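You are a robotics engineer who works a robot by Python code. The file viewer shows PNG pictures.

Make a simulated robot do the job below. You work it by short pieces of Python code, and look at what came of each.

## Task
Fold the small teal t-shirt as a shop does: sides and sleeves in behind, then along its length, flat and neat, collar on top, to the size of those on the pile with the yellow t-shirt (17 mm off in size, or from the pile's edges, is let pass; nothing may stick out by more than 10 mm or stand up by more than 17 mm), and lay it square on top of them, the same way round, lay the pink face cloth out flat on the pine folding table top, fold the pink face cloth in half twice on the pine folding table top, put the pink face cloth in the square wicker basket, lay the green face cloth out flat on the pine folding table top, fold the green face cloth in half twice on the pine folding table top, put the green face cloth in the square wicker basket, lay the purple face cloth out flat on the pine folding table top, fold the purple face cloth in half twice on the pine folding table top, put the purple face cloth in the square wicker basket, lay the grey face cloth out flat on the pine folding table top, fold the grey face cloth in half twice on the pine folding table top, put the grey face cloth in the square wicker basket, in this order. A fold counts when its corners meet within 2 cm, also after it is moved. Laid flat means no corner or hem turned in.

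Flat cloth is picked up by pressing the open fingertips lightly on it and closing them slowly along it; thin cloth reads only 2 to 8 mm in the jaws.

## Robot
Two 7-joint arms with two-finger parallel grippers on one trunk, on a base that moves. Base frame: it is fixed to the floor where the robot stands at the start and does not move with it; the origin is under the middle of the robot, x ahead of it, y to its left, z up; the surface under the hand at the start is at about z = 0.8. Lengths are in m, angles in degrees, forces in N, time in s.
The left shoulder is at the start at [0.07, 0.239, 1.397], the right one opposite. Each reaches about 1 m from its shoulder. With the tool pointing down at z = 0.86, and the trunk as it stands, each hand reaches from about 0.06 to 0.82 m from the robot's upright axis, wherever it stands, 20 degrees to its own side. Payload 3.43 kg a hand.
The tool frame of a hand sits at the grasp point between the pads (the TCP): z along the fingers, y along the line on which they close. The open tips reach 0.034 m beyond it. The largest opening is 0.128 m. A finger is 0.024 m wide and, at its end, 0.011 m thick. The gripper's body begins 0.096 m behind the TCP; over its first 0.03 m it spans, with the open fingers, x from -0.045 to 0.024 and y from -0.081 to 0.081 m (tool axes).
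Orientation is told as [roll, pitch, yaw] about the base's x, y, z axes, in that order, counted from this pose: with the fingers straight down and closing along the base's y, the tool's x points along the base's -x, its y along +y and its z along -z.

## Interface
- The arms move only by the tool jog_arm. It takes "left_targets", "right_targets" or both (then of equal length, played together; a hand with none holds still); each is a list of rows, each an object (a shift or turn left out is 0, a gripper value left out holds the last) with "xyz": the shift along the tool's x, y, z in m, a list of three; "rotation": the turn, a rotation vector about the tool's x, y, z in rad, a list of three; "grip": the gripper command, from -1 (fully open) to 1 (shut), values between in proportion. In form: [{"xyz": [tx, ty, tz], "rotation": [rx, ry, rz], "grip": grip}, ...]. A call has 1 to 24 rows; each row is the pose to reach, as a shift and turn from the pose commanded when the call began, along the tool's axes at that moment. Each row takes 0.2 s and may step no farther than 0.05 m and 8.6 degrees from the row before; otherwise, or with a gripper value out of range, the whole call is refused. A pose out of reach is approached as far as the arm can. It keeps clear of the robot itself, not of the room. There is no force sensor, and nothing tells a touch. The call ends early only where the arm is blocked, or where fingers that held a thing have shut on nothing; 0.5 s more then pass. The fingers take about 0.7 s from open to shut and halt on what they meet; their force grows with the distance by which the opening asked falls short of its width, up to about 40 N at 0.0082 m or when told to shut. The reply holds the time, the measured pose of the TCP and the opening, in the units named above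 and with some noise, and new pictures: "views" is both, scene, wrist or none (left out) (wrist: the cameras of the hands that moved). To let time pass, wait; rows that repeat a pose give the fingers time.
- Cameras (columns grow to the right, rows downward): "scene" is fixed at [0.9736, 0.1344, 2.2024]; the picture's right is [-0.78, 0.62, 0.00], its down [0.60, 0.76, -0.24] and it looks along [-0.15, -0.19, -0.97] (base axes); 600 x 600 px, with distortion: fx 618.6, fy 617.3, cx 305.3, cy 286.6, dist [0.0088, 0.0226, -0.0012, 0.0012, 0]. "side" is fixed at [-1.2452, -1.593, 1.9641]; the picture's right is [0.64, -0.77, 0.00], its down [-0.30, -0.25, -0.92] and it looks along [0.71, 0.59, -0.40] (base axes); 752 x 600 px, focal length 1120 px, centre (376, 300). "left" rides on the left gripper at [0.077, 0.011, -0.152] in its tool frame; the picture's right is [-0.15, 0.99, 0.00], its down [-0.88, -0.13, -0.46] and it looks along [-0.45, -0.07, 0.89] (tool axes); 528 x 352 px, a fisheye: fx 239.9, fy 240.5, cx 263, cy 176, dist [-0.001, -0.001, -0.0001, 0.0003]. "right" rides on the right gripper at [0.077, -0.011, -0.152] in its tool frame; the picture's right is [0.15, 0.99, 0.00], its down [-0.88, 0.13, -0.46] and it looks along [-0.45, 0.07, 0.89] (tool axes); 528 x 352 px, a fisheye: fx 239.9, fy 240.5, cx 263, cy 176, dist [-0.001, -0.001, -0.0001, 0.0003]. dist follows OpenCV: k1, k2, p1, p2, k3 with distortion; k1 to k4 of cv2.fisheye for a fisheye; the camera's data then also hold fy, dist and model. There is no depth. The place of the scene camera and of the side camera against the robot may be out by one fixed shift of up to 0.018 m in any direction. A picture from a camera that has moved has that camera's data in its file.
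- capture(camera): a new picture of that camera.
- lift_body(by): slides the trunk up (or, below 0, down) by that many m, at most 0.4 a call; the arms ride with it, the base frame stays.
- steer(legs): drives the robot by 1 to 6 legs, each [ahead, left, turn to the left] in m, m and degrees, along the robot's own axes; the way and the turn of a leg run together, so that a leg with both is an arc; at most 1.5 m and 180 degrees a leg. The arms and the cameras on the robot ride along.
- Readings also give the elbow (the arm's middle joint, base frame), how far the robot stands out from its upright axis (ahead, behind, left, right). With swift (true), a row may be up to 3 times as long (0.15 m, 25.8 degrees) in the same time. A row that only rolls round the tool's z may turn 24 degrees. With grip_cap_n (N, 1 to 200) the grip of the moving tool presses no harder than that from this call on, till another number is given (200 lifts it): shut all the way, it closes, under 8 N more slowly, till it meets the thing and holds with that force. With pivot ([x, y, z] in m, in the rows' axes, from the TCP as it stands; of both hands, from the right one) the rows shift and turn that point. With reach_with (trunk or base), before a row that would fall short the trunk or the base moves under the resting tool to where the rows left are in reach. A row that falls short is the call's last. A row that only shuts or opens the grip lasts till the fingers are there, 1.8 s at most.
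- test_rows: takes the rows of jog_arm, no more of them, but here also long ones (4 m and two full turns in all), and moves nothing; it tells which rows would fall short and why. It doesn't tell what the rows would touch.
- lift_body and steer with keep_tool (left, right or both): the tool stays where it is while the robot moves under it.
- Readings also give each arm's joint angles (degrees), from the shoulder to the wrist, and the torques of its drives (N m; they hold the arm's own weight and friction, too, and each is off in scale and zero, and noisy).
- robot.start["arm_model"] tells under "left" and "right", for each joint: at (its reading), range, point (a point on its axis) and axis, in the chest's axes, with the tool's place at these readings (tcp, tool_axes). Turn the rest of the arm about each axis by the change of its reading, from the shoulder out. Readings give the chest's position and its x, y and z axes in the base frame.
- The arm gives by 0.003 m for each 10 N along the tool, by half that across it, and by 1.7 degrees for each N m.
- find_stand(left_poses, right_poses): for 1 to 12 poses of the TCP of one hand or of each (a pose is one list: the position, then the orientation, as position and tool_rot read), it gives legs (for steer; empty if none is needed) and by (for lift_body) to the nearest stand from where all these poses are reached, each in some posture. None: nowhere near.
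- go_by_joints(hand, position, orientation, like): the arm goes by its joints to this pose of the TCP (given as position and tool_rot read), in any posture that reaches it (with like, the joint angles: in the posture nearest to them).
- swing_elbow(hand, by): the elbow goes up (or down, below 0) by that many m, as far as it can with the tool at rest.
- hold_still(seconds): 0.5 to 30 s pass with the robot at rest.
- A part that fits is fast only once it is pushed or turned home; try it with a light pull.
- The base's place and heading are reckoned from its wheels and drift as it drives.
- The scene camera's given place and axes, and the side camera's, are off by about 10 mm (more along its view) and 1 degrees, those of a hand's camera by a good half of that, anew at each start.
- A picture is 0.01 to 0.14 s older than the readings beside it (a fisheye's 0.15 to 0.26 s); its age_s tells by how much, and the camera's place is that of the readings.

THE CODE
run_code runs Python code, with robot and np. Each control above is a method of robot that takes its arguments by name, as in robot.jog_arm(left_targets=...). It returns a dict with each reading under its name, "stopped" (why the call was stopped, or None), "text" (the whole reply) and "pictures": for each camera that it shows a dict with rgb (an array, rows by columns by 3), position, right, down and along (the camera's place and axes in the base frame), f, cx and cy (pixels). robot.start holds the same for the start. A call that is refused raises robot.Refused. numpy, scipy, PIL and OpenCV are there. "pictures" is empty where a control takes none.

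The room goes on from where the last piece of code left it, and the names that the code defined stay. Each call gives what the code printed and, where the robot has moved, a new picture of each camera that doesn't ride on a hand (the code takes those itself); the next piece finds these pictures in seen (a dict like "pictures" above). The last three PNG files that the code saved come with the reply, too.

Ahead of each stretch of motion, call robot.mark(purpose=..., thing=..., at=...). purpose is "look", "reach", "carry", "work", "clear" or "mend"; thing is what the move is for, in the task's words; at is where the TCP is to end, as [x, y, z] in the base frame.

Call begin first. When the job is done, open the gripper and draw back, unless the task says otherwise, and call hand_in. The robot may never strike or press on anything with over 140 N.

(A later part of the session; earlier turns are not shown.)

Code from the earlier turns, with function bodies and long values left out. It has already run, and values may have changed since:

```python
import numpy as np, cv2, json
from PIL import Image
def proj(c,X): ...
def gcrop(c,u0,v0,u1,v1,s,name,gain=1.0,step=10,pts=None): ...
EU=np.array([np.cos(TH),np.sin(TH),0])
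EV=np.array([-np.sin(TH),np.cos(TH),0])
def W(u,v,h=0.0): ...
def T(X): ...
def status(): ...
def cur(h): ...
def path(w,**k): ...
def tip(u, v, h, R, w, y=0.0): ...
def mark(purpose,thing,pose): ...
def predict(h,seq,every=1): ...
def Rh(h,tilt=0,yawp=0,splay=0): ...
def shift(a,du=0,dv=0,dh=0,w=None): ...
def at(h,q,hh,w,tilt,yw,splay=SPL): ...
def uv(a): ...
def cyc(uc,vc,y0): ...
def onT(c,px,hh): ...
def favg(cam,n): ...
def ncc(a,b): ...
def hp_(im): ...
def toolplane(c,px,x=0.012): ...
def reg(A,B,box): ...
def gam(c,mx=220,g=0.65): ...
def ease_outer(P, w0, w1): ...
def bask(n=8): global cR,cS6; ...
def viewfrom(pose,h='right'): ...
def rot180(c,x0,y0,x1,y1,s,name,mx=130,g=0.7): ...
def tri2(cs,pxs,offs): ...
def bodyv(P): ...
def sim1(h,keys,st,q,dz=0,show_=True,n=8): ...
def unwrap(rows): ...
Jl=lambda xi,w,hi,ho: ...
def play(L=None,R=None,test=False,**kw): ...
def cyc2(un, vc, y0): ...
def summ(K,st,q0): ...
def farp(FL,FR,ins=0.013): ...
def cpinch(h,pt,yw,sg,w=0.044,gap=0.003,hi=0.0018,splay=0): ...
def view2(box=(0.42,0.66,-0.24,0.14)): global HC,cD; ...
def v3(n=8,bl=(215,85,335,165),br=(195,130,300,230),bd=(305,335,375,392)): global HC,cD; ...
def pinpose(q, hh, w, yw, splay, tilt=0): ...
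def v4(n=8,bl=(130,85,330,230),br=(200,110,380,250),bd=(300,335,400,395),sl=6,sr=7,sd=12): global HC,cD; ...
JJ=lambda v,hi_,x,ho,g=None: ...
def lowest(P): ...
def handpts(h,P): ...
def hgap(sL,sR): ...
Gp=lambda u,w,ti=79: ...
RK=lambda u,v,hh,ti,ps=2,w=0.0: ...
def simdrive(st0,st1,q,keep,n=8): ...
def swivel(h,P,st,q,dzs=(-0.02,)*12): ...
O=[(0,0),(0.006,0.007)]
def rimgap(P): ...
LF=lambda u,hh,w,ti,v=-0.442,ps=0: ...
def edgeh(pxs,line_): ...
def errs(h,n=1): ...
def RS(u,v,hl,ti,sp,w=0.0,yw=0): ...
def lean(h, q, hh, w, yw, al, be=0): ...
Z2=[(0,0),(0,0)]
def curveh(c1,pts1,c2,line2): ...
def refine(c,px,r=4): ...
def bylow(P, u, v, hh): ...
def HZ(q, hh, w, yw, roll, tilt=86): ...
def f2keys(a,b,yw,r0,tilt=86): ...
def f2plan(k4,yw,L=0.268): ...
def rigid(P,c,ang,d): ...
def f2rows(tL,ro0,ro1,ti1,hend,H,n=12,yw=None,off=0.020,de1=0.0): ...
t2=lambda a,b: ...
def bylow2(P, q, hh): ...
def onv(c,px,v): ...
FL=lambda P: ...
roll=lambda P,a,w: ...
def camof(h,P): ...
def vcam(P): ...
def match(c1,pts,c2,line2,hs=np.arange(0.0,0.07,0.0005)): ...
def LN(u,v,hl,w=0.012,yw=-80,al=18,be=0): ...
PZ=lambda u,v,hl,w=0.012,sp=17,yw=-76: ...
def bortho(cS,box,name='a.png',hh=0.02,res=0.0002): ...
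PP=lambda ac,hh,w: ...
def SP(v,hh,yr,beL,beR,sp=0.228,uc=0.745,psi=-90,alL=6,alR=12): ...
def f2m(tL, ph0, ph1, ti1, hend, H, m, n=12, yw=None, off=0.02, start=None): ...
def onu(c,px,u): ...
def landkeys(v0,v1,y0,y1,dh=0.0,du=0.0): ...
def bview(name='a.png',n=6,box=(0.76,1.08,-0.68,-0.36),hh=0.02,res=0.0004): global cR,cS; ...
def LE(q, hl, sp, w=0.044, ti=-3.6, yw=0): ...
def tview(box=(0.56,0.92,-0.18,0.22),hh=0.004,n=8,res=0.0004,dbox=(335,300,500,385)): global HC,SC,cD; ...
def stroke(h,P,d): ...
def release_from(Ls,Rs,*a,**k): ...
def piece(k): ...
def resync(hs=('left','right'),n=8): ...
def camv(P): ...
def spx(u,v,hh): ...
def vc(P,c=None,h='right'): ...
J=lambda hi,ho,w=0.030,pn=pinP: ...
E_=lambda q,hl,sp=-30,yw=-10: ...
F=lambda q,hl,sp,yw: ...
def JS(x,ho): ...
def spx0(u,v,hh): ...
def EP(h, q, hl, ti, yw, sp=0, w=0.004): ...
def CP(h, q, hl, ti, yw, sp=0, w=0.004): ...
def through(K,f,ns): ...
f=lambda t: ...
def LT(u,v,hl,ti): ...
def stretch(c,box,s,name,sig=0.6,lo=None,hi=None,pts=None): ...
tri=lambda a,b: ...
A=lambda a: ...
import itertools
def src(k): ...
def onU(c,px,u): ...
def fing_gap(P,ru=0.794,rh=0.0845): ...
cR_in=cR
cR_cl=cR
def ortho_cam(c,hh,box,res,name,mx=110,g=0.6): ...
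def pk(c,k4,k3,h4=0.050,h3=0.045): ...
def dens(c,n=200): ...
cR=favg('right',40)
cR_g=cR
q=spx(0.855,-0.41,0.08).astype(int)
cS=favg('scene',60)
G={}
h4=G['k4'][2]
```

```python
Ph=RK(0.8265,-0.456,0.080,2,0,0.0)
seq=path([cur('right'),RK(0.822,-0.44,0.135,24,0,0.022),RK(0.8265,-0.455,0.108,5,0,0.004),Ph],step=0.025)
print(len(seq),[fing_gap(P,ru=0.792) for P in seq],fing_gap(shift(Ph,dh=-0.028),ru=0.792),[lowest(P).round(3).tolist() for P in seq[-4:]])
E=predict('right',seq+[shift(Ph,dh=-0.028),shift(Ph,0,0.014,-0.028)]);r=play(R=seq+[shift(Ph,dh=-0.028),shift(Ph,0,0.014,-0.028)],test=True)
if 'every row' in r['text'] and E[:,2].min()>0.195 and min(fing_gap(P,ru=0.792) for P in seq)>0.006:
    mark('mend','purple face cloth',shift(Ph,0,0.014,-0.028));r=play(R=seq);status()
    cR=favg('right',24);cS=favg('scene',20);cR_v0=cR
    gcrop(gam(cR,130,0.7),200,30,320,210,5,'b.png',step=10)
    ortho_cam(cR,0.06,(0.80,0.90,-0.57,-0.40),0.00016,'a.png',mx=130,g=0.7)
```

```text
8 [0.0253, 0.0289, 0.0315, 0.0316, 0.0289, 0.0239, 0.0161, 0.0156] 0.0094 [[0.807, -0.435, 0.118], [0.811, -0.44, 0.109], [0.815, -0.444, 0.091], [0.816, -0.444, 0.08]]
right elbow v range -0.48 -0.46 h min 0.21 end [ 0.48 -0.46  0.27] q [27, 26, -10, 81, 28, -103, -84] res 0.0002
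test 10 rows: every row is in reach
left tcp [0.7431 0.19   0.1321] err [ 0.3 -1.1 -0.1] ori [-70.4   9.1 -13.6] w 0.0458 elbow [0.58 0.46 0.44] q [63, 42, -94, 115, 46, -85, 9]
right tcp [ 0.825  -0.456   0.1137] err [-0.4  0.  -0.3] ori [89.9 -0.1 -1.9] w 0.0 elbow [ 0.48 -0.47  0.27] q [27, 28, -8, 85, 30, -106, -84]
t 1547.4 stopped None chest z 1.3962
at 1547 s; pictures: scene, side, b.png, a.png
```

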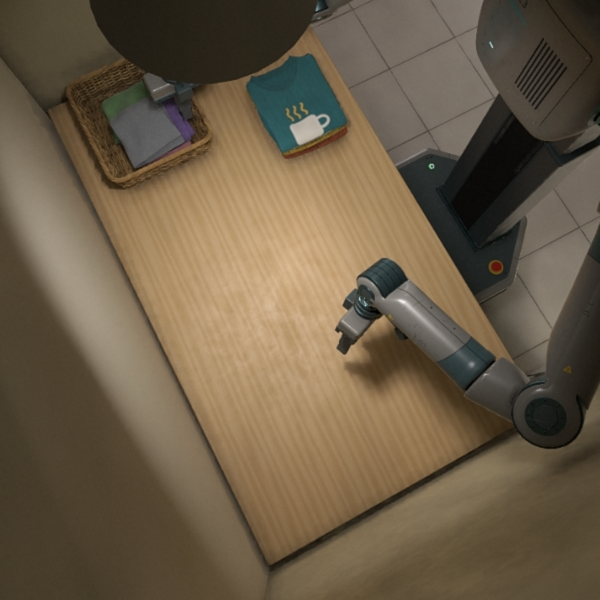

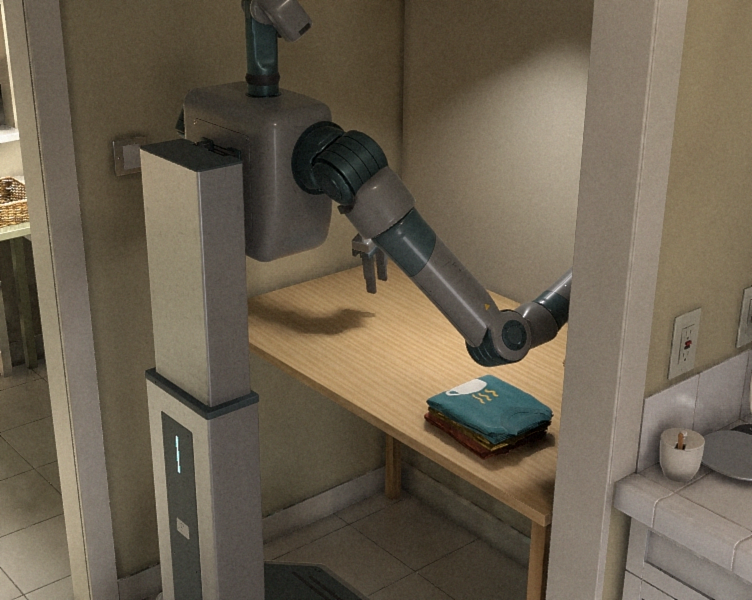

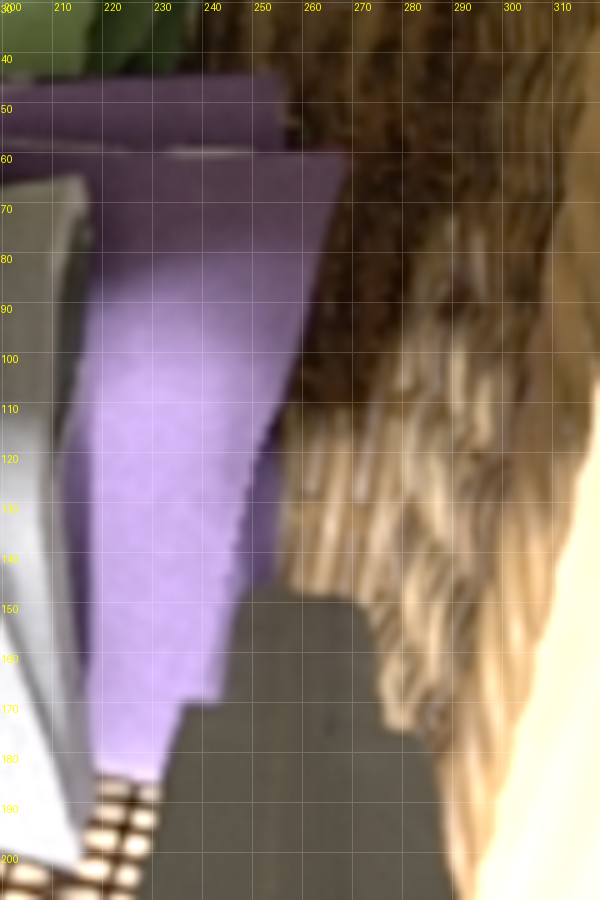

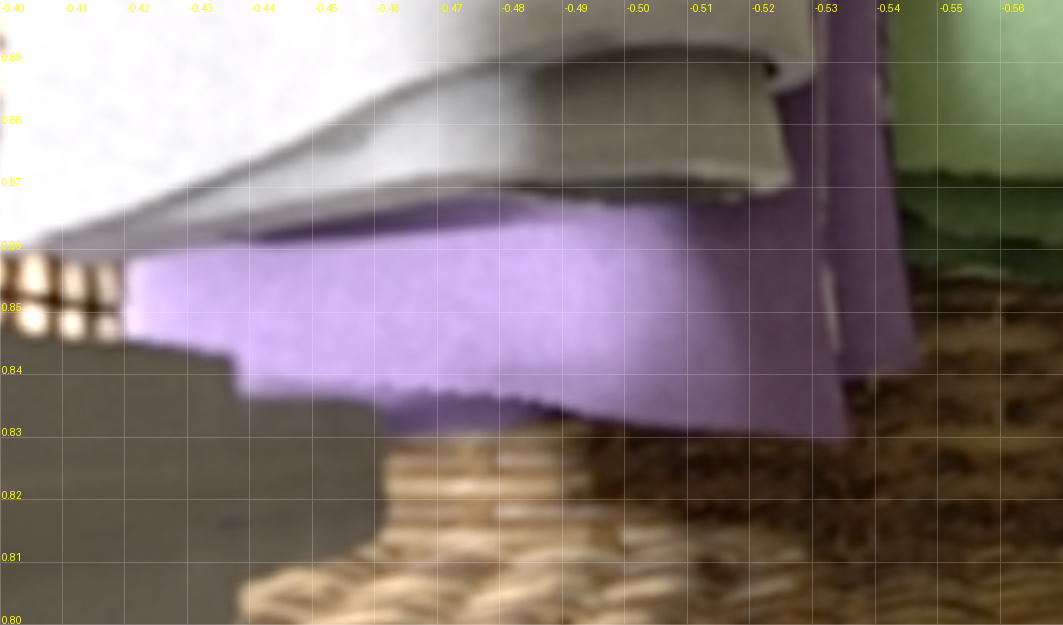

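```python
sP=[RK(0.8275,v,h_,2,0,0.0) for v,h_ in [(-0.457,0.066),(-0.457,0.055),(-0.456,0.051),(-0.452,0.0505),(-0.447,0.0505),(-0.442,0.0505)]]
print([fing_gap(P,ru=0.792) for P in sP])
r=play(R=sP);status()
cR=favg('right',24);cS=favg('scene',20);cR_v1=cR
gcrop(gam(cR,130,0.7),200,20,320,210,5,'b.png',step=10)
ortho_cam(cR,0.055,(0.80,0.90,-0.57,-0.40),0.00016,'a.png',mx=100,g=0.65)
bortho(cS,(0.78,1.02,-0.66,-0.36),'c.png',0.06,0.0003)
```

```text
[0.0155, 0.0123, 0.0094, 0.0091, 0.0091, 0.0091]
left tcp [0.7434 0.19   0.1319] err [ 0.6 -1.  -0.3] ori [-70.4   9.1 -13.6] w 0.0458 elbow [0.58 0.46 0.44] q [63, 42, -94, 114, 46, -85, 9]
right tcp [ 0.8263 -0.4419  0.0847] err [0.  0.1 0.2] ori [89.9 -0.1 -2.1] w 0.0 elbow [ 0.48 -0.46  0.26] q [26, 26, -10, 83, 28, -103, -84]
t 1549.1 stopped None chest z 1.3962
at 1549 s; pictures: scene, side, b.png, a.png, c.png
```

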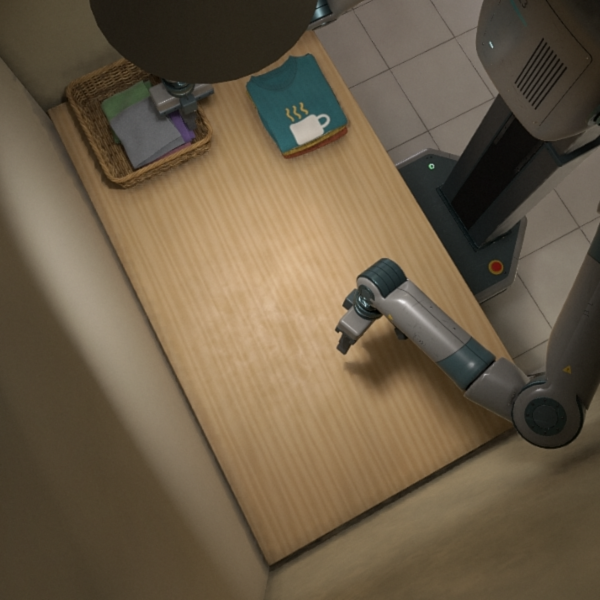

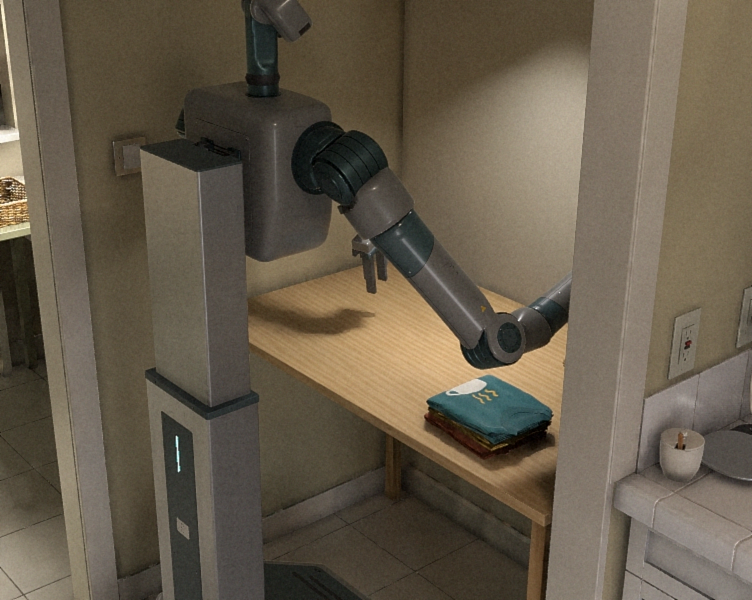

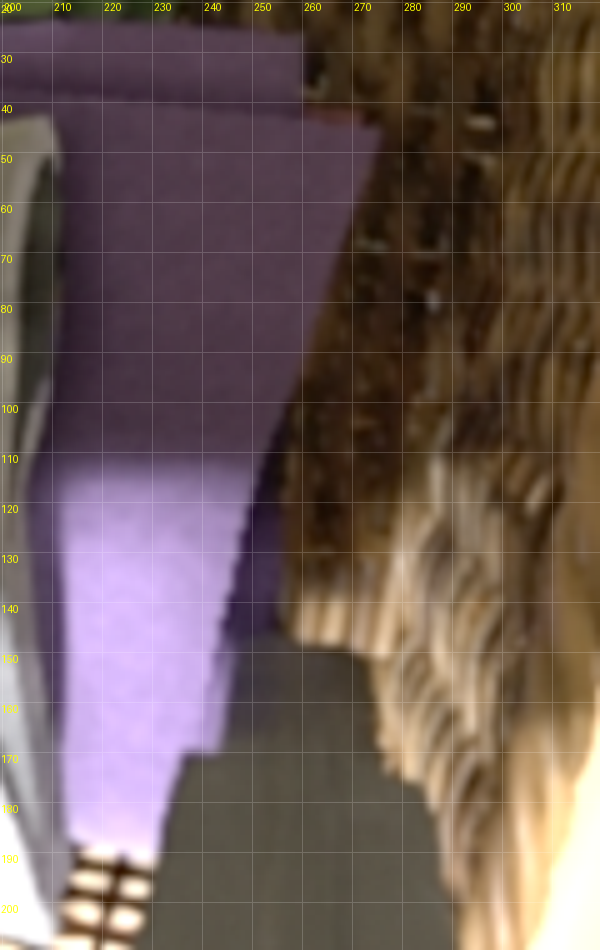

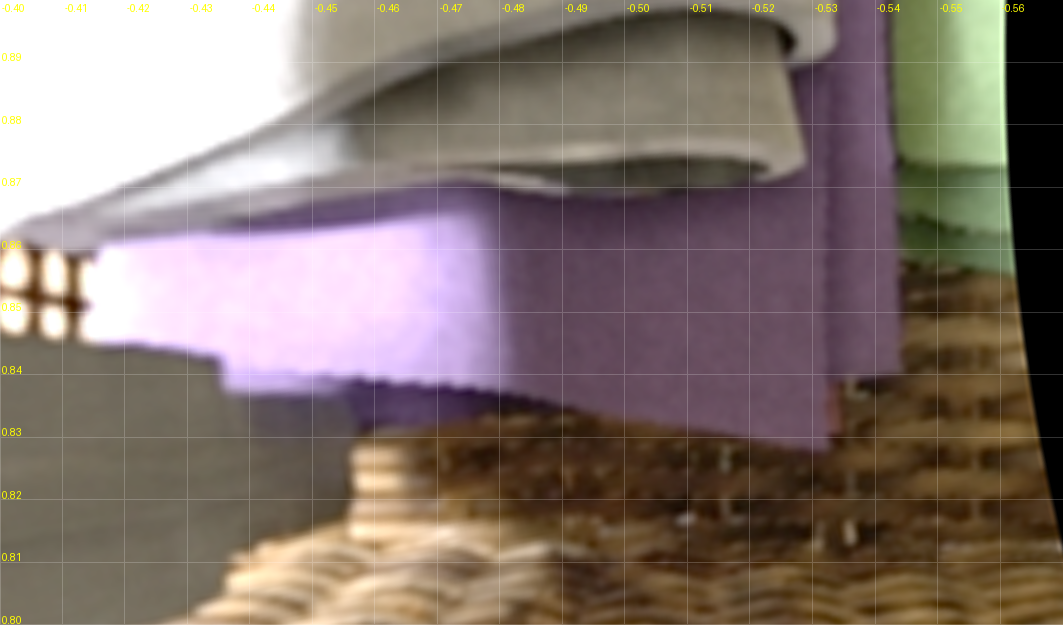

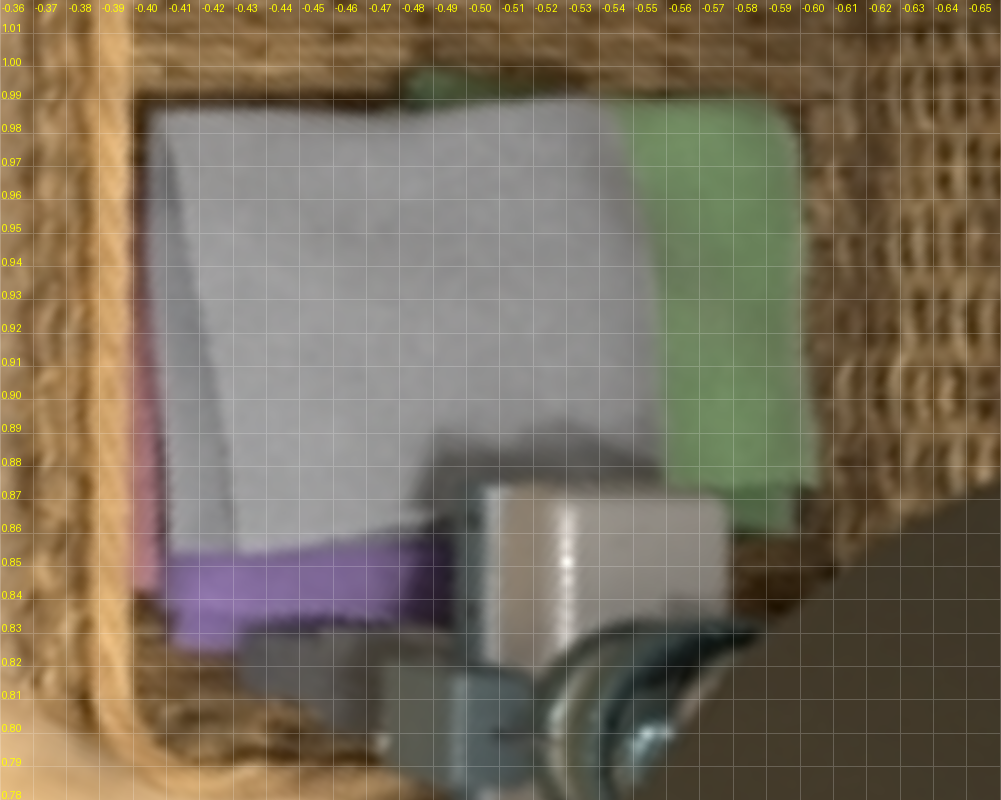

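```python
Pv=at('right',(0.762,-0.395),0.142,0.05,64,0,0)
seq=[RK(0.8275,-0.442,0.060,2,0,0.0),RK(0.8275,-0.442,0.080,2,0,0.0)]+path([RK(0.8275,-0.442,0.080,2,0,0.0),RK(0.827,-0.44,0.135,10,0,0.01),RK(0.805,-0.42,0.155,36,0,0.04),Pv],step=0.035)
print(len(seq),[fing_gap(P,ru=0.792) for P in seq],[rimgap(P)[1] for P in seq[:9]])
hp=np.array([T(x) for x in handpts('right',Pv)]);print(hp.min(0).round(3))
E=predict('right',seq);print(E[::2].round(2).tolist());r=play(R=seq,test=True)
if 'every row' in r['text'] and E[E[:,0]>0.36][:,2].min()>0.19 and min(fing_gap(P,ru=0.792) for P in seq)>0.006:
    mark('clear','purple face cloth',Pv);r=play(R=seq);status()
    cR=favg('right',40);cS=favg('scene',40);cR_f=cR;cS_f=cS
    Image.fromarray(gam(cR,200,0.8)['rgb']).resize((1056,704),Image.BICUBIC).save('h.png')
    q=proj(cR,W(0.855,-0.415,0.077)[None])[0].astype(int);gcrop(gam(cR,150,0.75),q[0]-20,q[1]-26,q[0]+20,q[1]+14,22,'b.png',step=2)
    bortho(cS,(0.78,1.02,-0.66,-0.36),'a.png',0.08,0.0003)
```

```text
13 [0.015, 0.0166, 0.0177, 0.034, 0.0412, 0.0433, 0.0435, 0.0428, 0.0415, 0.0405, 0.041, 0.0434, 0.0452] [0.042, 0.042, 0.043, 0.053, 0.057, 0.056, 0.053, 0.049, 0.042]
[ 0.489 -0.49   0.107]
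right elbow v range -0.48 -0.42 h min 0.2 end [ 0.19 -0.42  0.2 ] q [-18, 18, 6, 123, 12, -42, -82] res 0.0001
[[0.49, -0.46, 0.27], [0.48, -0.47, 0.27], [0.44, -0.48, 0.25], [0.38, -0.48, 0.23], [0.31, -0.47, 0.21], [0.24, -0.44, 0.2], [0.19, -0.42, 0.2]]
test 13 rows: every row is in reach
left tcp [0.7436 0.1902 0.1318] err [ 0.8 -0.9 -0.4] ori [-70.4   9.1 -13.6] w 0.0458 elbow [0.58 0.46 0.44] q [63, 42, -94, 114, 46, -84, 8]
right tcp [ 0.7314 -0.395   0.1567] err [-0.1  0.  -0.2] ori [ 89.9   0.  -63.8] w 0.0499 elbow [ 0.18 -0.41  0.2 ] q [-18, 17, 7, 124, 13, -42, -83]
t 1552.7 stopped None chest z 1.3964
at 1553 s; pictures: scene, side, h.png, b.png, a.png
```

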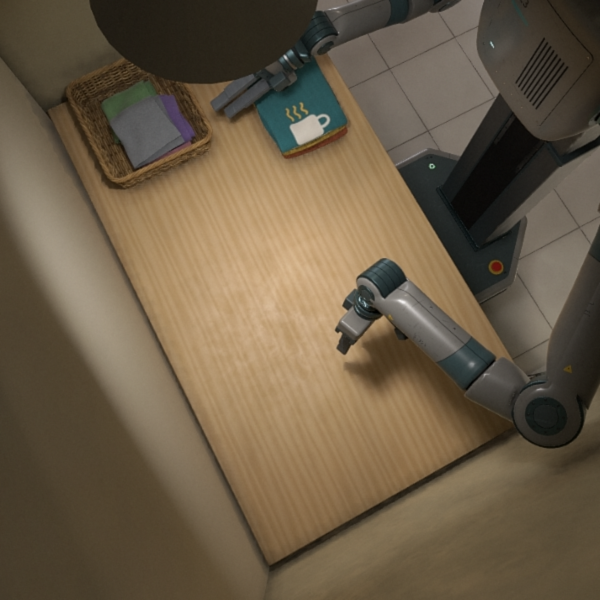

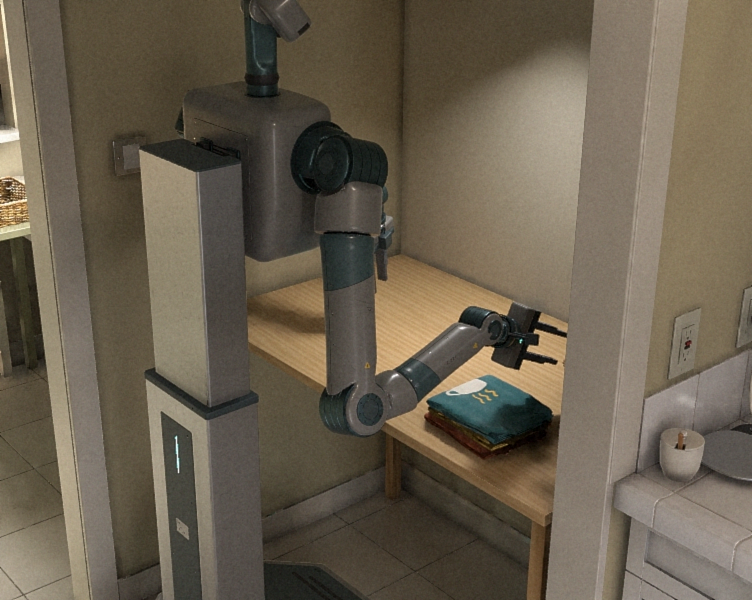

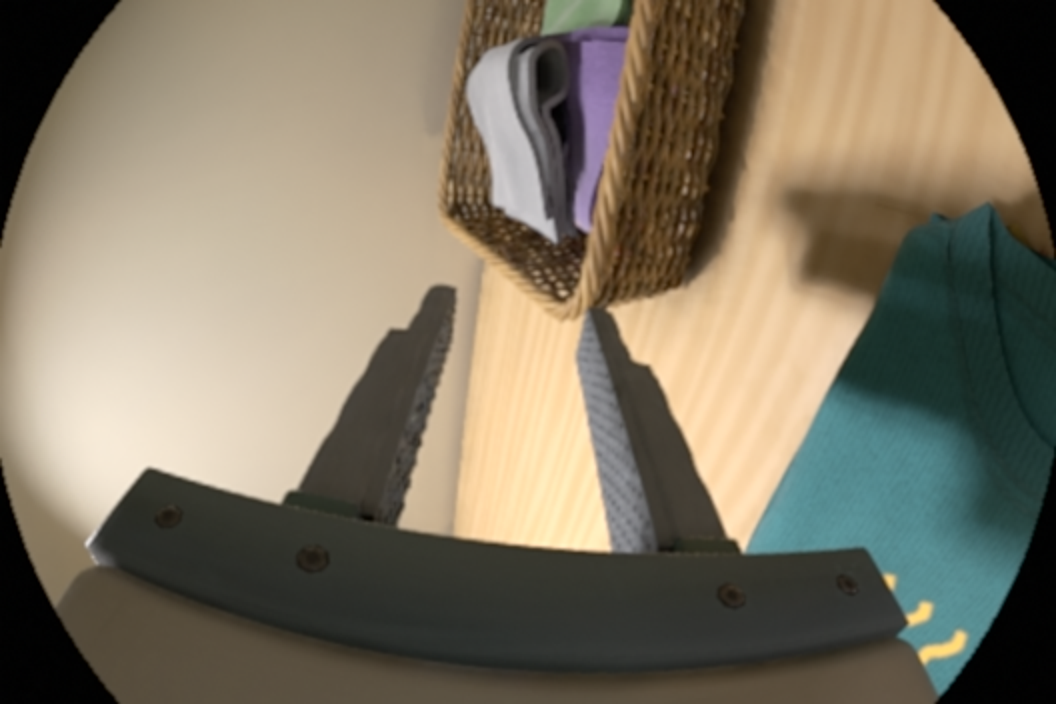

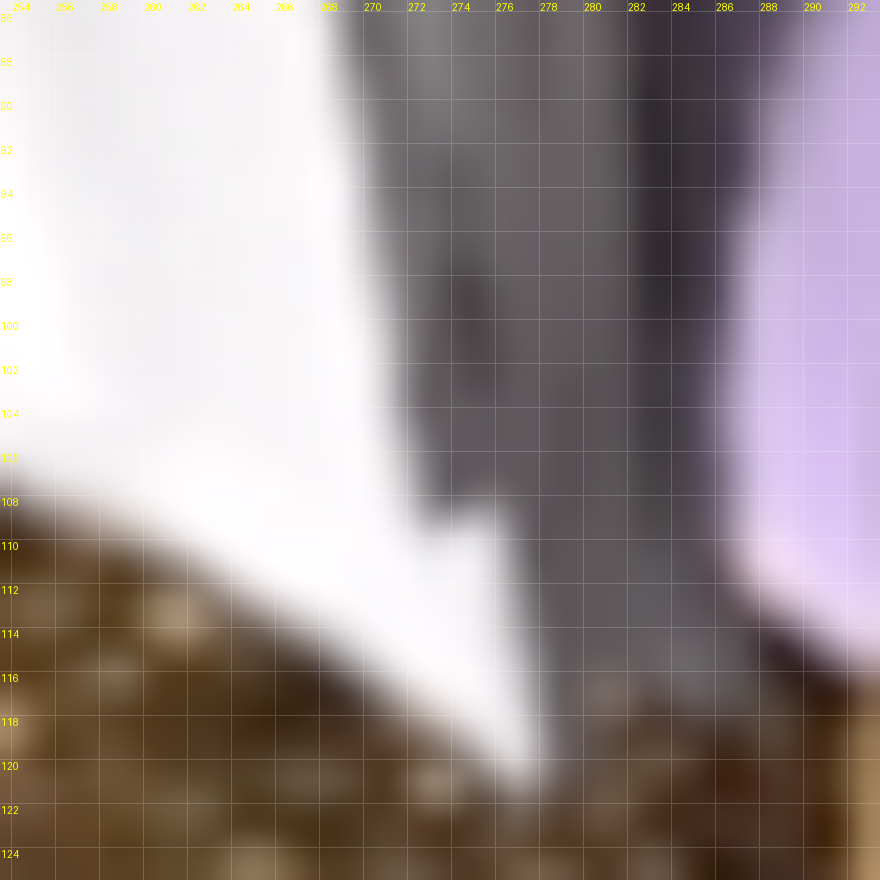

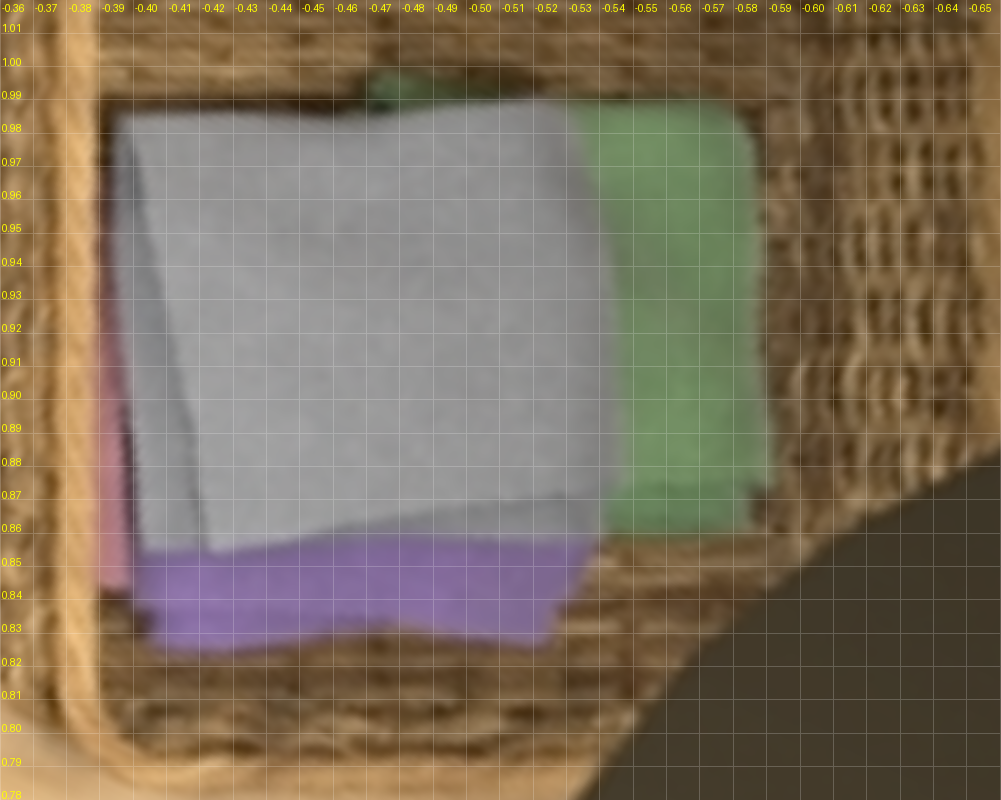

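```python
stretch(cR,(262,96,296,128),26,'a.png',sig=0.3,lo=12,hi=55)
gcrop(gam(cR,110,0.7),255,10,305,130,8,'b.png',step=5)
print('k4 top',tri2([cR_f,cR_g],[A((272.5,109.6)),A((268.3,140.2))],Z2),'k3 top',tri2([cR_f,cR_g],[A((278,121.5)),A((272.7,151.5))],Z2))
for u_ in (0.855,):
    Pk={n_:onU(cR,a,u_) for n_,a in [('k4',(274.2,109.3)),('k3',(279.3,121)),('k2',(282,115)),('k1',(286.3,118))]};print(Pk)
    print({a+b:round(float(np.linalg.norm(Pk[a]-Pk[b])),4) for a,b in itertools.combinations(Pk,2)})
    for n_,X in Pk.items(): print(n_,proj(cR_g,W(*X)[None]).round(1),spx(*X).round(1))
for du in(-0.004,-0.002,0.002,0.004):
    X=onU(cR,(286.3,118),0.855+du);print(du,X,np.linalg.norm(X-Pk['k4']).round(4),proj(cR_g,W(*X)[None]).round(1),spx(*X).round(1))
for p_ in [(258,40),(262,30),(235,45),(245,85)]: print(p_,onU(cR,p_,0.87),onU(cR,p_,0.985))
```

```text
12 55
k4 top (array([ 0.8654, -0.4157,  0.0741]), [0.0002, 0.0002]) k3 top (array([ 0.8647, -0.4006,  0.0635]), [0.0001, 0.0001])
{'k4': array([ 0.855 , -0.4184,  0.0781]), 'k3': array([ 0.855 , -0.4039,  0.0679]), 'k2': array([ 0.855 , -0.4118,  0.0656]), 'k1': array([ 0.855 , -0.4083,  0.0585])}
{'k4k3': 0.0177, 'k4k2': 0.0141, 'k4k1': 0.022, 'k3k2': 0.0082, 'k3k1': 0.0104, 'k2k1': 0.0079}
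k4 [[273.  141.6]] [181.5 136.1]
k3 [[276.8 152.5]] [185.  143.2]
k2 [[279.4 145.8]] [183.7 140.9]
k1 [[282.8 147.8]] [184.9 143.5]
-0.004 [ 0.851  -0.4093  0.0612] 0.0196 [[284.1 148.5]] [186.  141.9]
-0.002 [ 0.853  -0.4088  0.0598] 0.0208 [[283.4 148.1]] [185.5 142.7]
0.002 [ 0.857  -0.4077  0.0571] 0.0237 [[282.1 147.5]] [184.3 144.3]
0.004 [ 0.859  -0.4072  0.0558] 0.0253 [[281.5 147.1]] [183.8 145.1]
(258, 40) [ 0.87   -0.4977  0.1062] [ 0.985  -0.509   0.0538]
(262, 30) [ 0.87   -0.5105  0.1033] [ 0.985  -0.5275  0.0496]
(235, 45) [ 0.87   -0.4876  0.1327] [ 0.985  -0.4945  0.0921]
(245, 85) [ 0.87   -0.4426  0.1137] [ 0.985  -0.4296  0.0646]
at 1553 s; pictures: a.png, b.png
```

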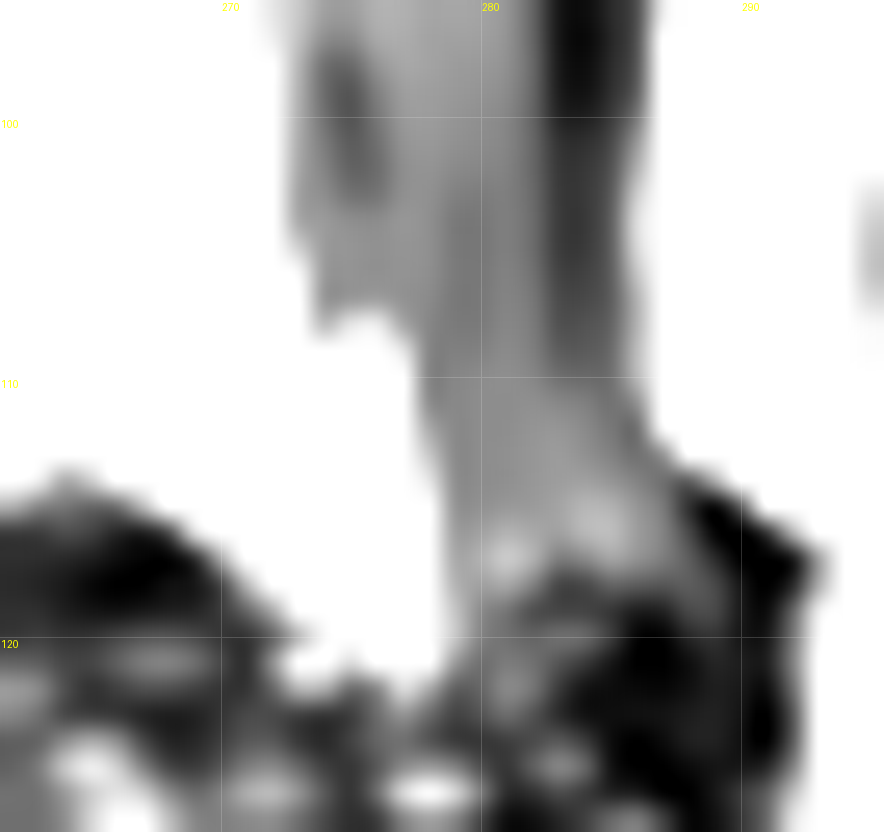

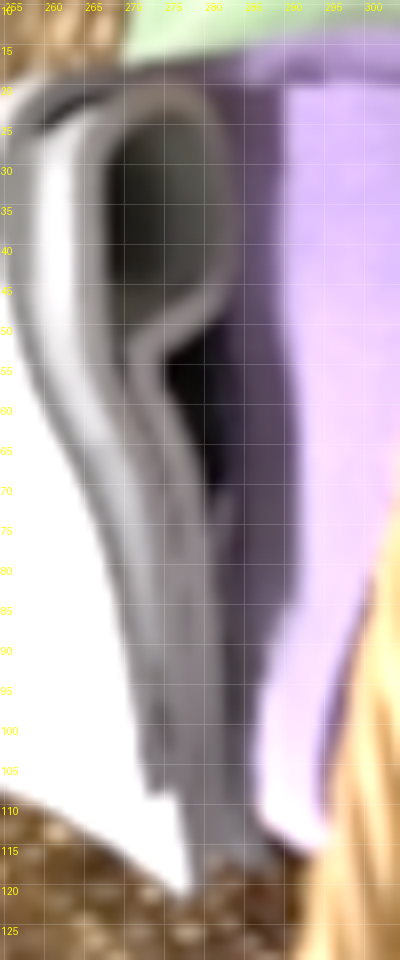

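```python
gcrop(gam(cR_g,200,1.0),240,25,290,150,7,'a.png',step=5)
gcrop(gam(cR_f,200,1.0),245,10,290,125,7,'b.png',step=5)
cS2=dict(cS);cS2['position']=cS['position']-EU*O[1][0]-EV*O[1][1]
D=dens(np.array([spx(u_,v_,0.08) for u_,v_ in[(0.8545,-0.4225),(0.857,-0.435),(0.8605,-0.45),(0.864,-0.466),(0.867,-0.483),(0.8695,-0.50),(0.871,-0.52),(0.871,-0.535)]]))
for p_ in [(255.5,35),(256.3,48),(259.5,60),(264.5,72),(268.3,85),(271,100)]:
    rs=[tri2([cR_f,cS],[A(p_),A(q)],O) for q in D];i=int(np.argmin([r_[1][0] for r_ in rs]));print(p_,rs[i])
```

```text
(255.5, 35) (array([ 0.8722, -0.5034,  0.1093]), [0.0001, 0.0001])
(256.3, 48) (array([ 0.8709, -0.4879,  0.1062]), [0.0001, 0.0001])
(259.5, 60) (array([ 0.8685, -0.4742,  0.1009]), [0.0001, 0.0001])
(264.5, 72) (array([ 0.8652, -0.461 ,  0.0937]), [0.0, 0.0])
(268.3, 85) (array([ 0.8611, -0.4462,  0.0881]), [0.0001, 0.0001])
(271, 100) (array([ 0.8565, -0.4292,  0.0838]), [0.0, 0.0])
at 1553 s; pictures: a.png, b.png
```

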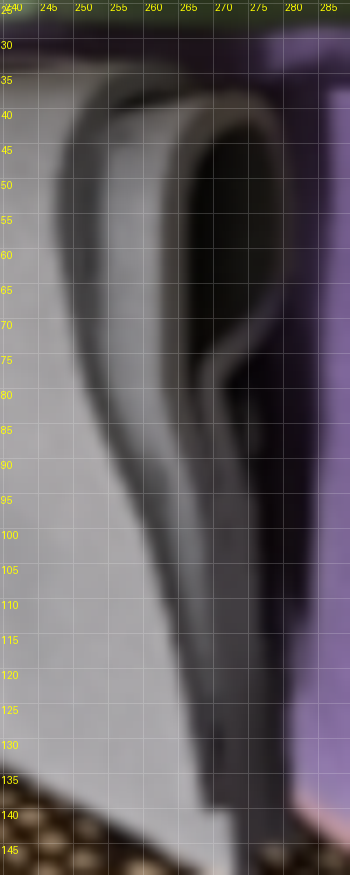

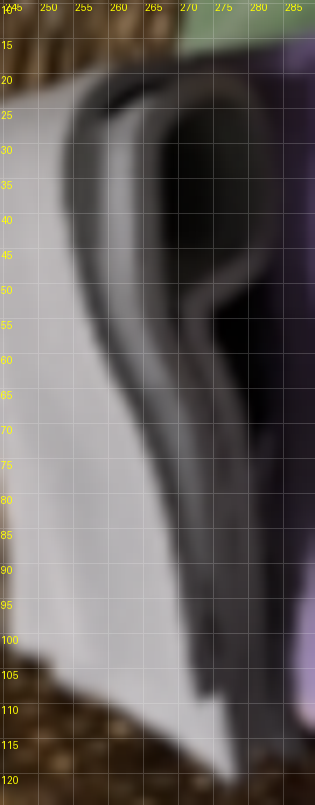

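```python
def LE(u,v,hl,ti):
    P=RK(u,v,0.1,ti,0);lw=lowest(P);return shift(P,du=u-(lw[0]),dh=hl-lw[2])
s1=path([cur('right'),at('right',(0.85,-0.435),0.14,0.02,54,0,0),LE(0.891,-0.458,0.112,46),LE(0.893,-0.459,0.097,46)],step=0.03)
s2=[LE(0.893,v,hl,46) for v,hl in[(-0.459,0.089),(-0.458,0.0862),(-0.454,0.0852),(-0.450,0.0844),(-0.446,0.0836)]]
seq=s1+s2
print(len(seq),[fing_gap(P,ru=0.792) for P in seq],[lowest(P).round(3).tolist() for P in s1[-5:]])
E=predict('right',seq);r=play(R=seq,test=True)
if 'every row' in r['text'] and E[E[:,0]>0.36][:,2].min()>0.19:
    mark('mend','grey face cloth',seq[-1]);r=play(R=seq);status()
    cR=favg('right',24);cS=favg('scene',40)
    gcrop(gam(cR,130,0.7),220,30,380,260,4,'b.png',step=10)
    bortho(cS,(0.78,1.02,-0.66,-0.36),'a.png',0.08,0.0003)
```

```text
12 [0.0356, 0.0245, 0.0316, 0.047, 0.0549, 0.0668, 0.0597, 0.0536, 0.0515, 0.0508, 0.0503, 0.0497] [[0.811, -0.412, 0.119], [0.837, -0.423, 0.12], [0.863, -0.434, 0.118], [0.888, -0.445, 0.109], [0.893, -0.447, 0.097]]
right elbow v range -0.47 -0.42 h min 0.2 end [ 0.37 -0.46  0.22] q [9, 25, -1, 97, 22, -59, -85] res 0.0001
test 12 rows: every row is in reach
left tcp [0.7434 0.1901 0.1319] err [ 0.6 -0.9 -0.3] ori [-70.4   9.1 -13.6] w 0.0458 elbow [0.58 0.46 0.44] q [63, 42, -94, 114, 46, -85, 8]
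right tcp [ 0.8764 -0.4464  0.1151] err [ 0.2 -0.4 -0. ] ori [ 89.9   0.2 -45.9] w 0.0 elbow [ 0.37 -0.46  0.22] q [8, 25, -1, 98, 22, -60, -84]
t 1555.5 stopped None chest z 1.3964
at 1556 s; pictures: scene, side, b.png, a.png
```

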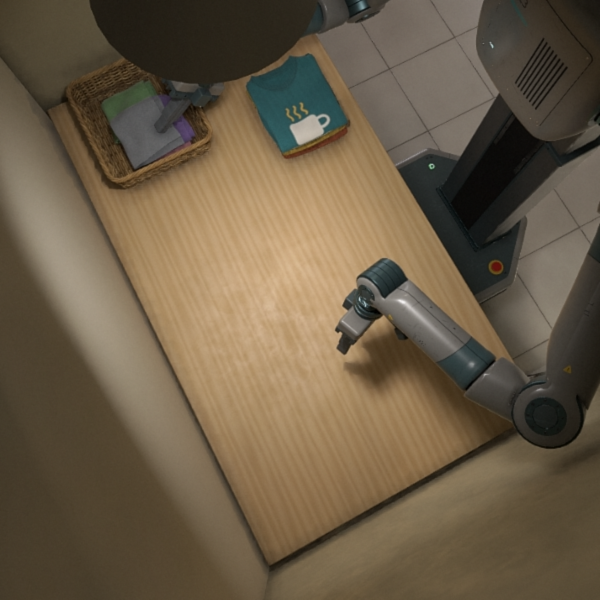

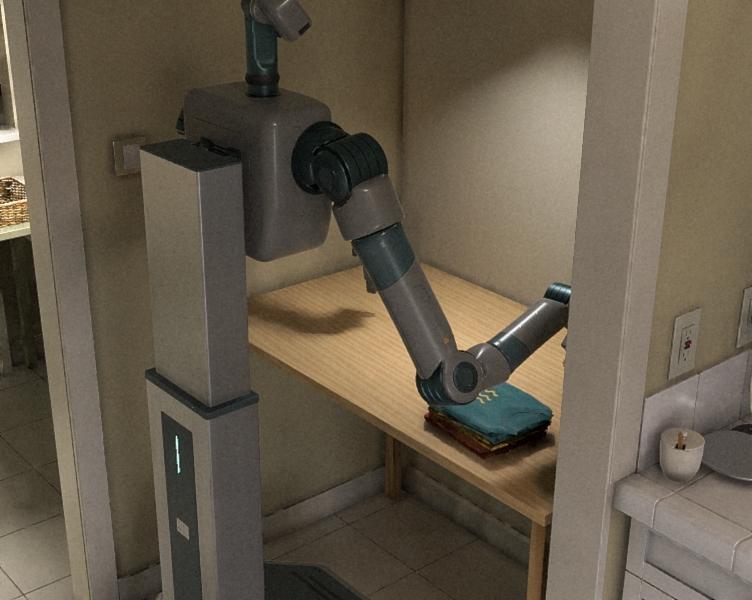

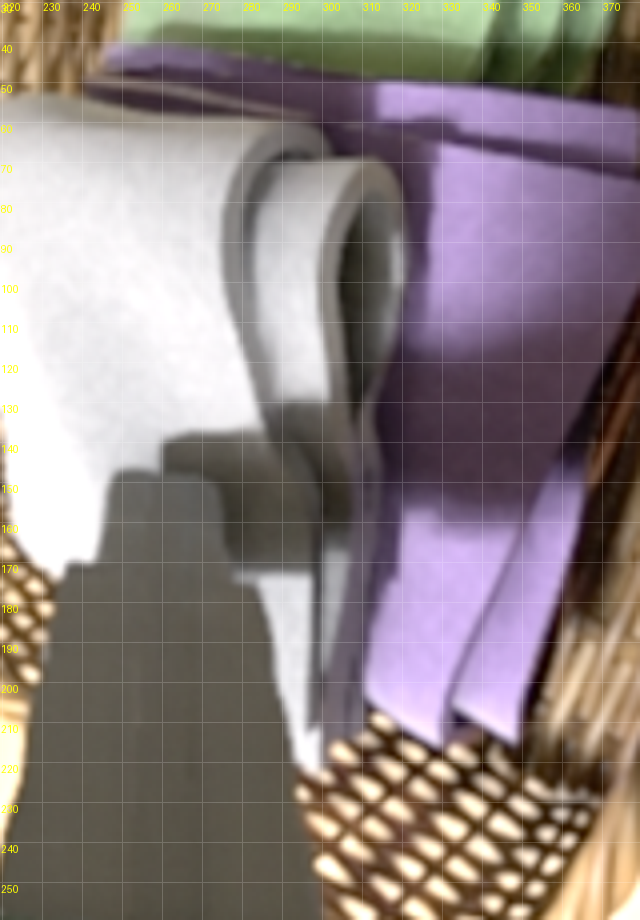

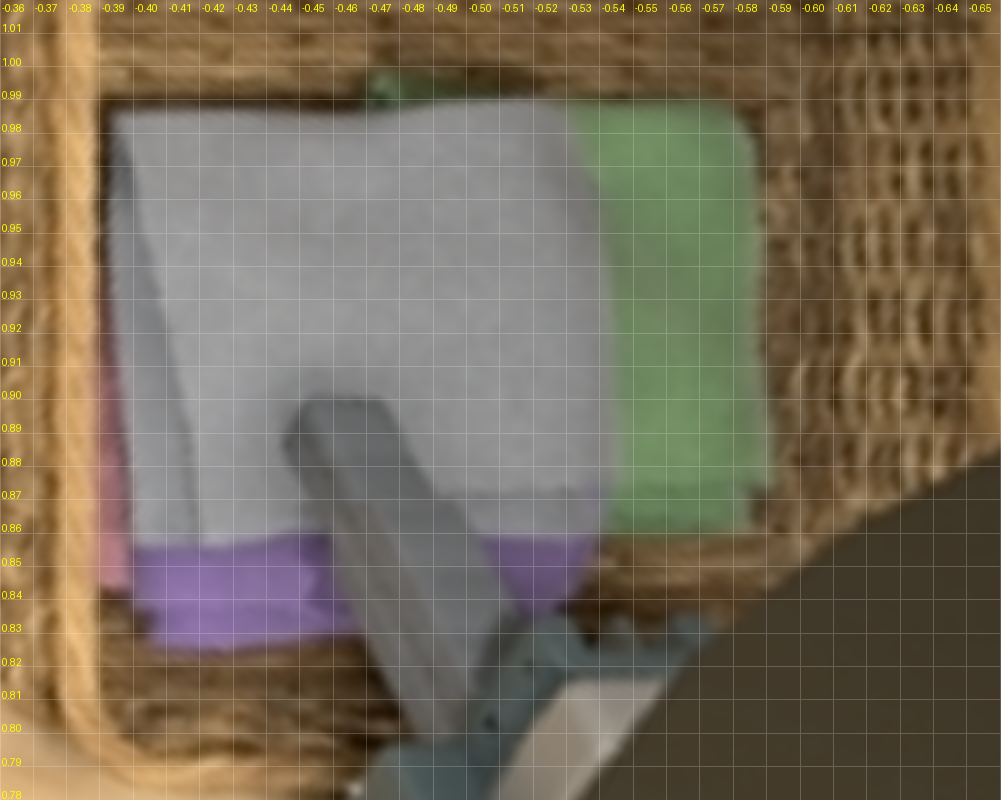

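```python
cR=favg('right',40);cR_s=cR
gcrop(gam(cR,130,0.7),285,190,325,232,21,'a.png',step=2)
stretch(cR,(285,190,325,232),21,'b.png',sig=0.3,lo=10,hi=60)
print(T(cR['position']))
for n_,X in Pk.items(): print(n_,proj(cR,W(*X)[None]).round(1))
```

```text
10 60
[ 0.78120008 -0.52403021  0.21778216]
k4 [[303.1 215.1]]
k3 [[306.  224.7]]
k2 [[309.9 216.3]]
k1 [[313.5 216.7]]
at 1556 s; pictures: a.png, b.png
```

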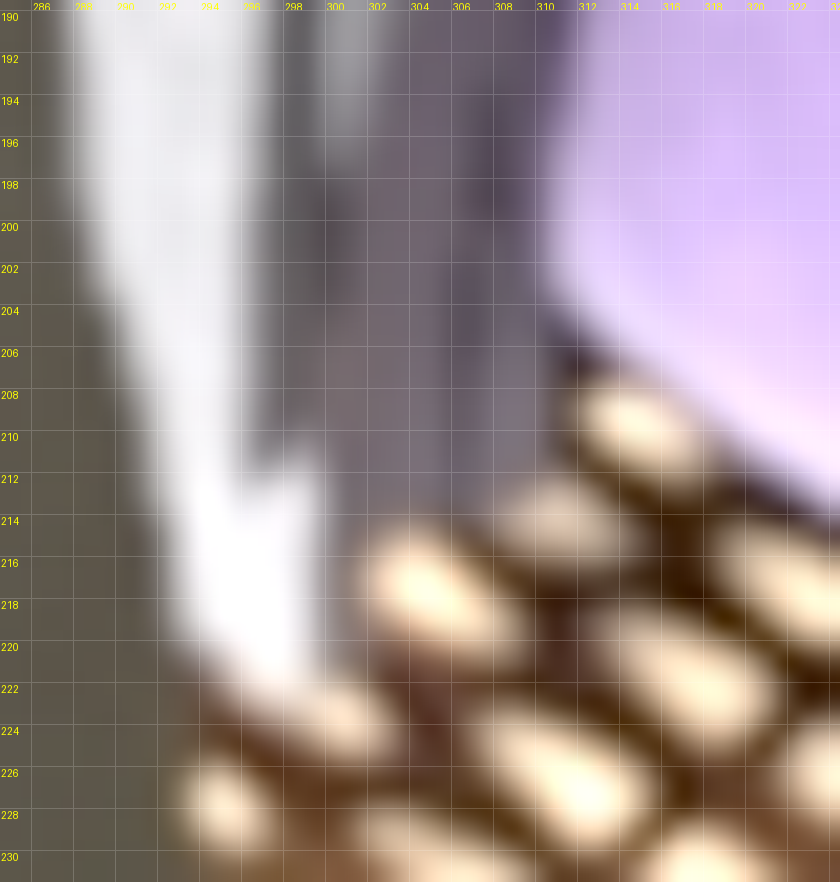

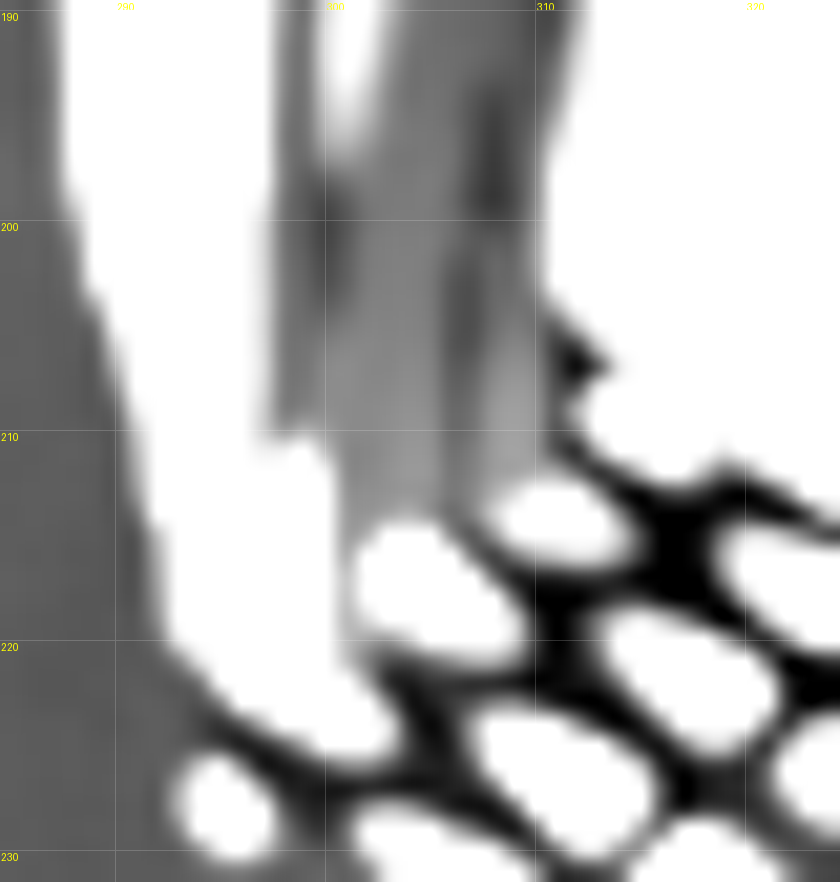

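```python
X0=np.array([0.860,-0.412,0.069])
def J(c): return np.array([(proj(c,W(*(X0+e*1e-3))[None])[0]-proj(c,W(*(X0-e*1e-3))[None])[0])/2 for e in np.eye(3)]).T
mv=np.array([1.3,2.0,-0.7])
obs={'k3':[(279.3-274.2,121-109.3),(274-269.6,151-140),(300.3-297.5,222.5-211.5)],'k2':[(282-274.2,115-109.3),(276.5-269.6,144.7-140),(304.5-297.5,214-211.5)],'k1':[(286.8-274.2,117.3-109.3),(280.8-269.6,145.3-140),(309.8-297.5,213.5-211.5)]}
Dk={'k4':np.zeros(3)}
for n_,o in obs.items():
    Js=[J(cR_f),J(cR_g),J(cR_s)];m=mv if n_!='k3' else 0*mv
    b=np.concatenate([o[0],o[1],np.array(o[2])+Js[2]@m]);M=np.vstack(Js);x=np.linalg.lstsq(M,b,rcond=None)[0]
    print(n_,'before',x.round(1),np.linalg.norm(x).round(1),'now',(x-m).round(1),np.linalg.norm(x-m).round(1),'res',(M@x-b).round(1),'sd',np.sqrt(np.diag(np.linalg.inv(M.T@M))).round(1)*0.7);Dk[n_]=x-m
print({a+b:round(float(np.linalg.norm(Dk[a]-Dk[b])),1) for a,b in itertools.combinations(Dk,2)})
```

```text
k3 before [-1.  14.6 -9.5] 17.5 now [-1.  14.6 -9.5] 17.5 res [-0.2  0.1 -0.5  0.3  0.5 -0.3] sd [0.98 0.84 1.19]
k2 before [ -0.9   7.3 -11.4] 13.6 now [ -2.2   5.3 -10.7] 12.1 res [-0.6  0.5 -0.8  0.2  1.  -0.5] sd [0.98 0.84 1.19]
k1 before [ -1.7   9.2 -18.5] 20.7 now [ -3.    7.2 -17.8] 19.4 res [-0.5  0.1 -0.7  0.6  0.9 -0.6] sd [0.98 0.84 1.19]
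{'k4k3': 17.5, 'k4k2': 12.1, 'k4k1': 19.4, 'k3k2': 9.5, 'k3k1': 11.4, 'k2k1': 7.4}
at 1556 s; pictures: none, as the robot has not moved
```

```python
def UF(u,v,hh,w,ti): return tip(u,v,hh,Rh('right',ti,0,0),w,y=-w/2)
P=UF(0.892,-0.458,0.084,0.042,8);print(T(P[0]+P[1]@np.array([0,-0.021,0.034])).round(4),T(P[0]+P[1]@np.array([0,0.021,0.034])).round(4),lowest(P).round(4))
P0=cur('right')
s1=path([P0,shift(P0,dh=0.014),UF(0.897,-0.455,0.116,0.03,22),UF(0.892,-0.459,0.106,0.042,8),UF(0.892,-0.459,0.095,0.042,8)],step=0.02,ang=8)
s2=[UF(0.892,v,hl,0.042,8) for v,hl in[(-0.459,0.087),(-0.458,0.0835),(-0.454,0.0825),(-0.450,0.0818),(-0.446,0.081)]]
seq=s1+s2
print(len(seq),[fing_gap(P,ru=0.792) for P in seq],[lowest(P).round(3).tolist() for P in seq])
E=predict('right',seq);r=play(R=seq,test=True)
```

```text
[ 0.892 -0.458  0.084] [ 0.8504 -0.458   0.0782] [ 0.8395 -0.446   0.0766]
12 [0.0572, 0.0614, 0.0598, 0.0592, 0.0531, 0.0427, 0.0398, 0.0384, 0.0377, 0.0375, 0.0374, 0.0373] [[0.892, -0.434, 0.092], [0.883, -0.437, 0.096], [0.873, -0.44, 0.097], [0.862, -0.442, 0.099], [0.851, -0.445, 0.099], [0.841, -0.447, 0.096], [0.84, -0.447, 0.088], [0.84, -0.447, 0.08], [0.84, -0.446, 0.076], [0.84, -0.442, 0.075], [0.84, -0.438, 0.074], [0.84, -0.434, 0.074]]
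right elbow v range -0.48 -0.46 h min 0.22 end [ 0.5  -0.46  0.28] q [30, 27, -11, 80, 29, -98, -84] res 0.0001
test 12 rows: every row is in reach
at 1556 s; pictures: scene, side
```

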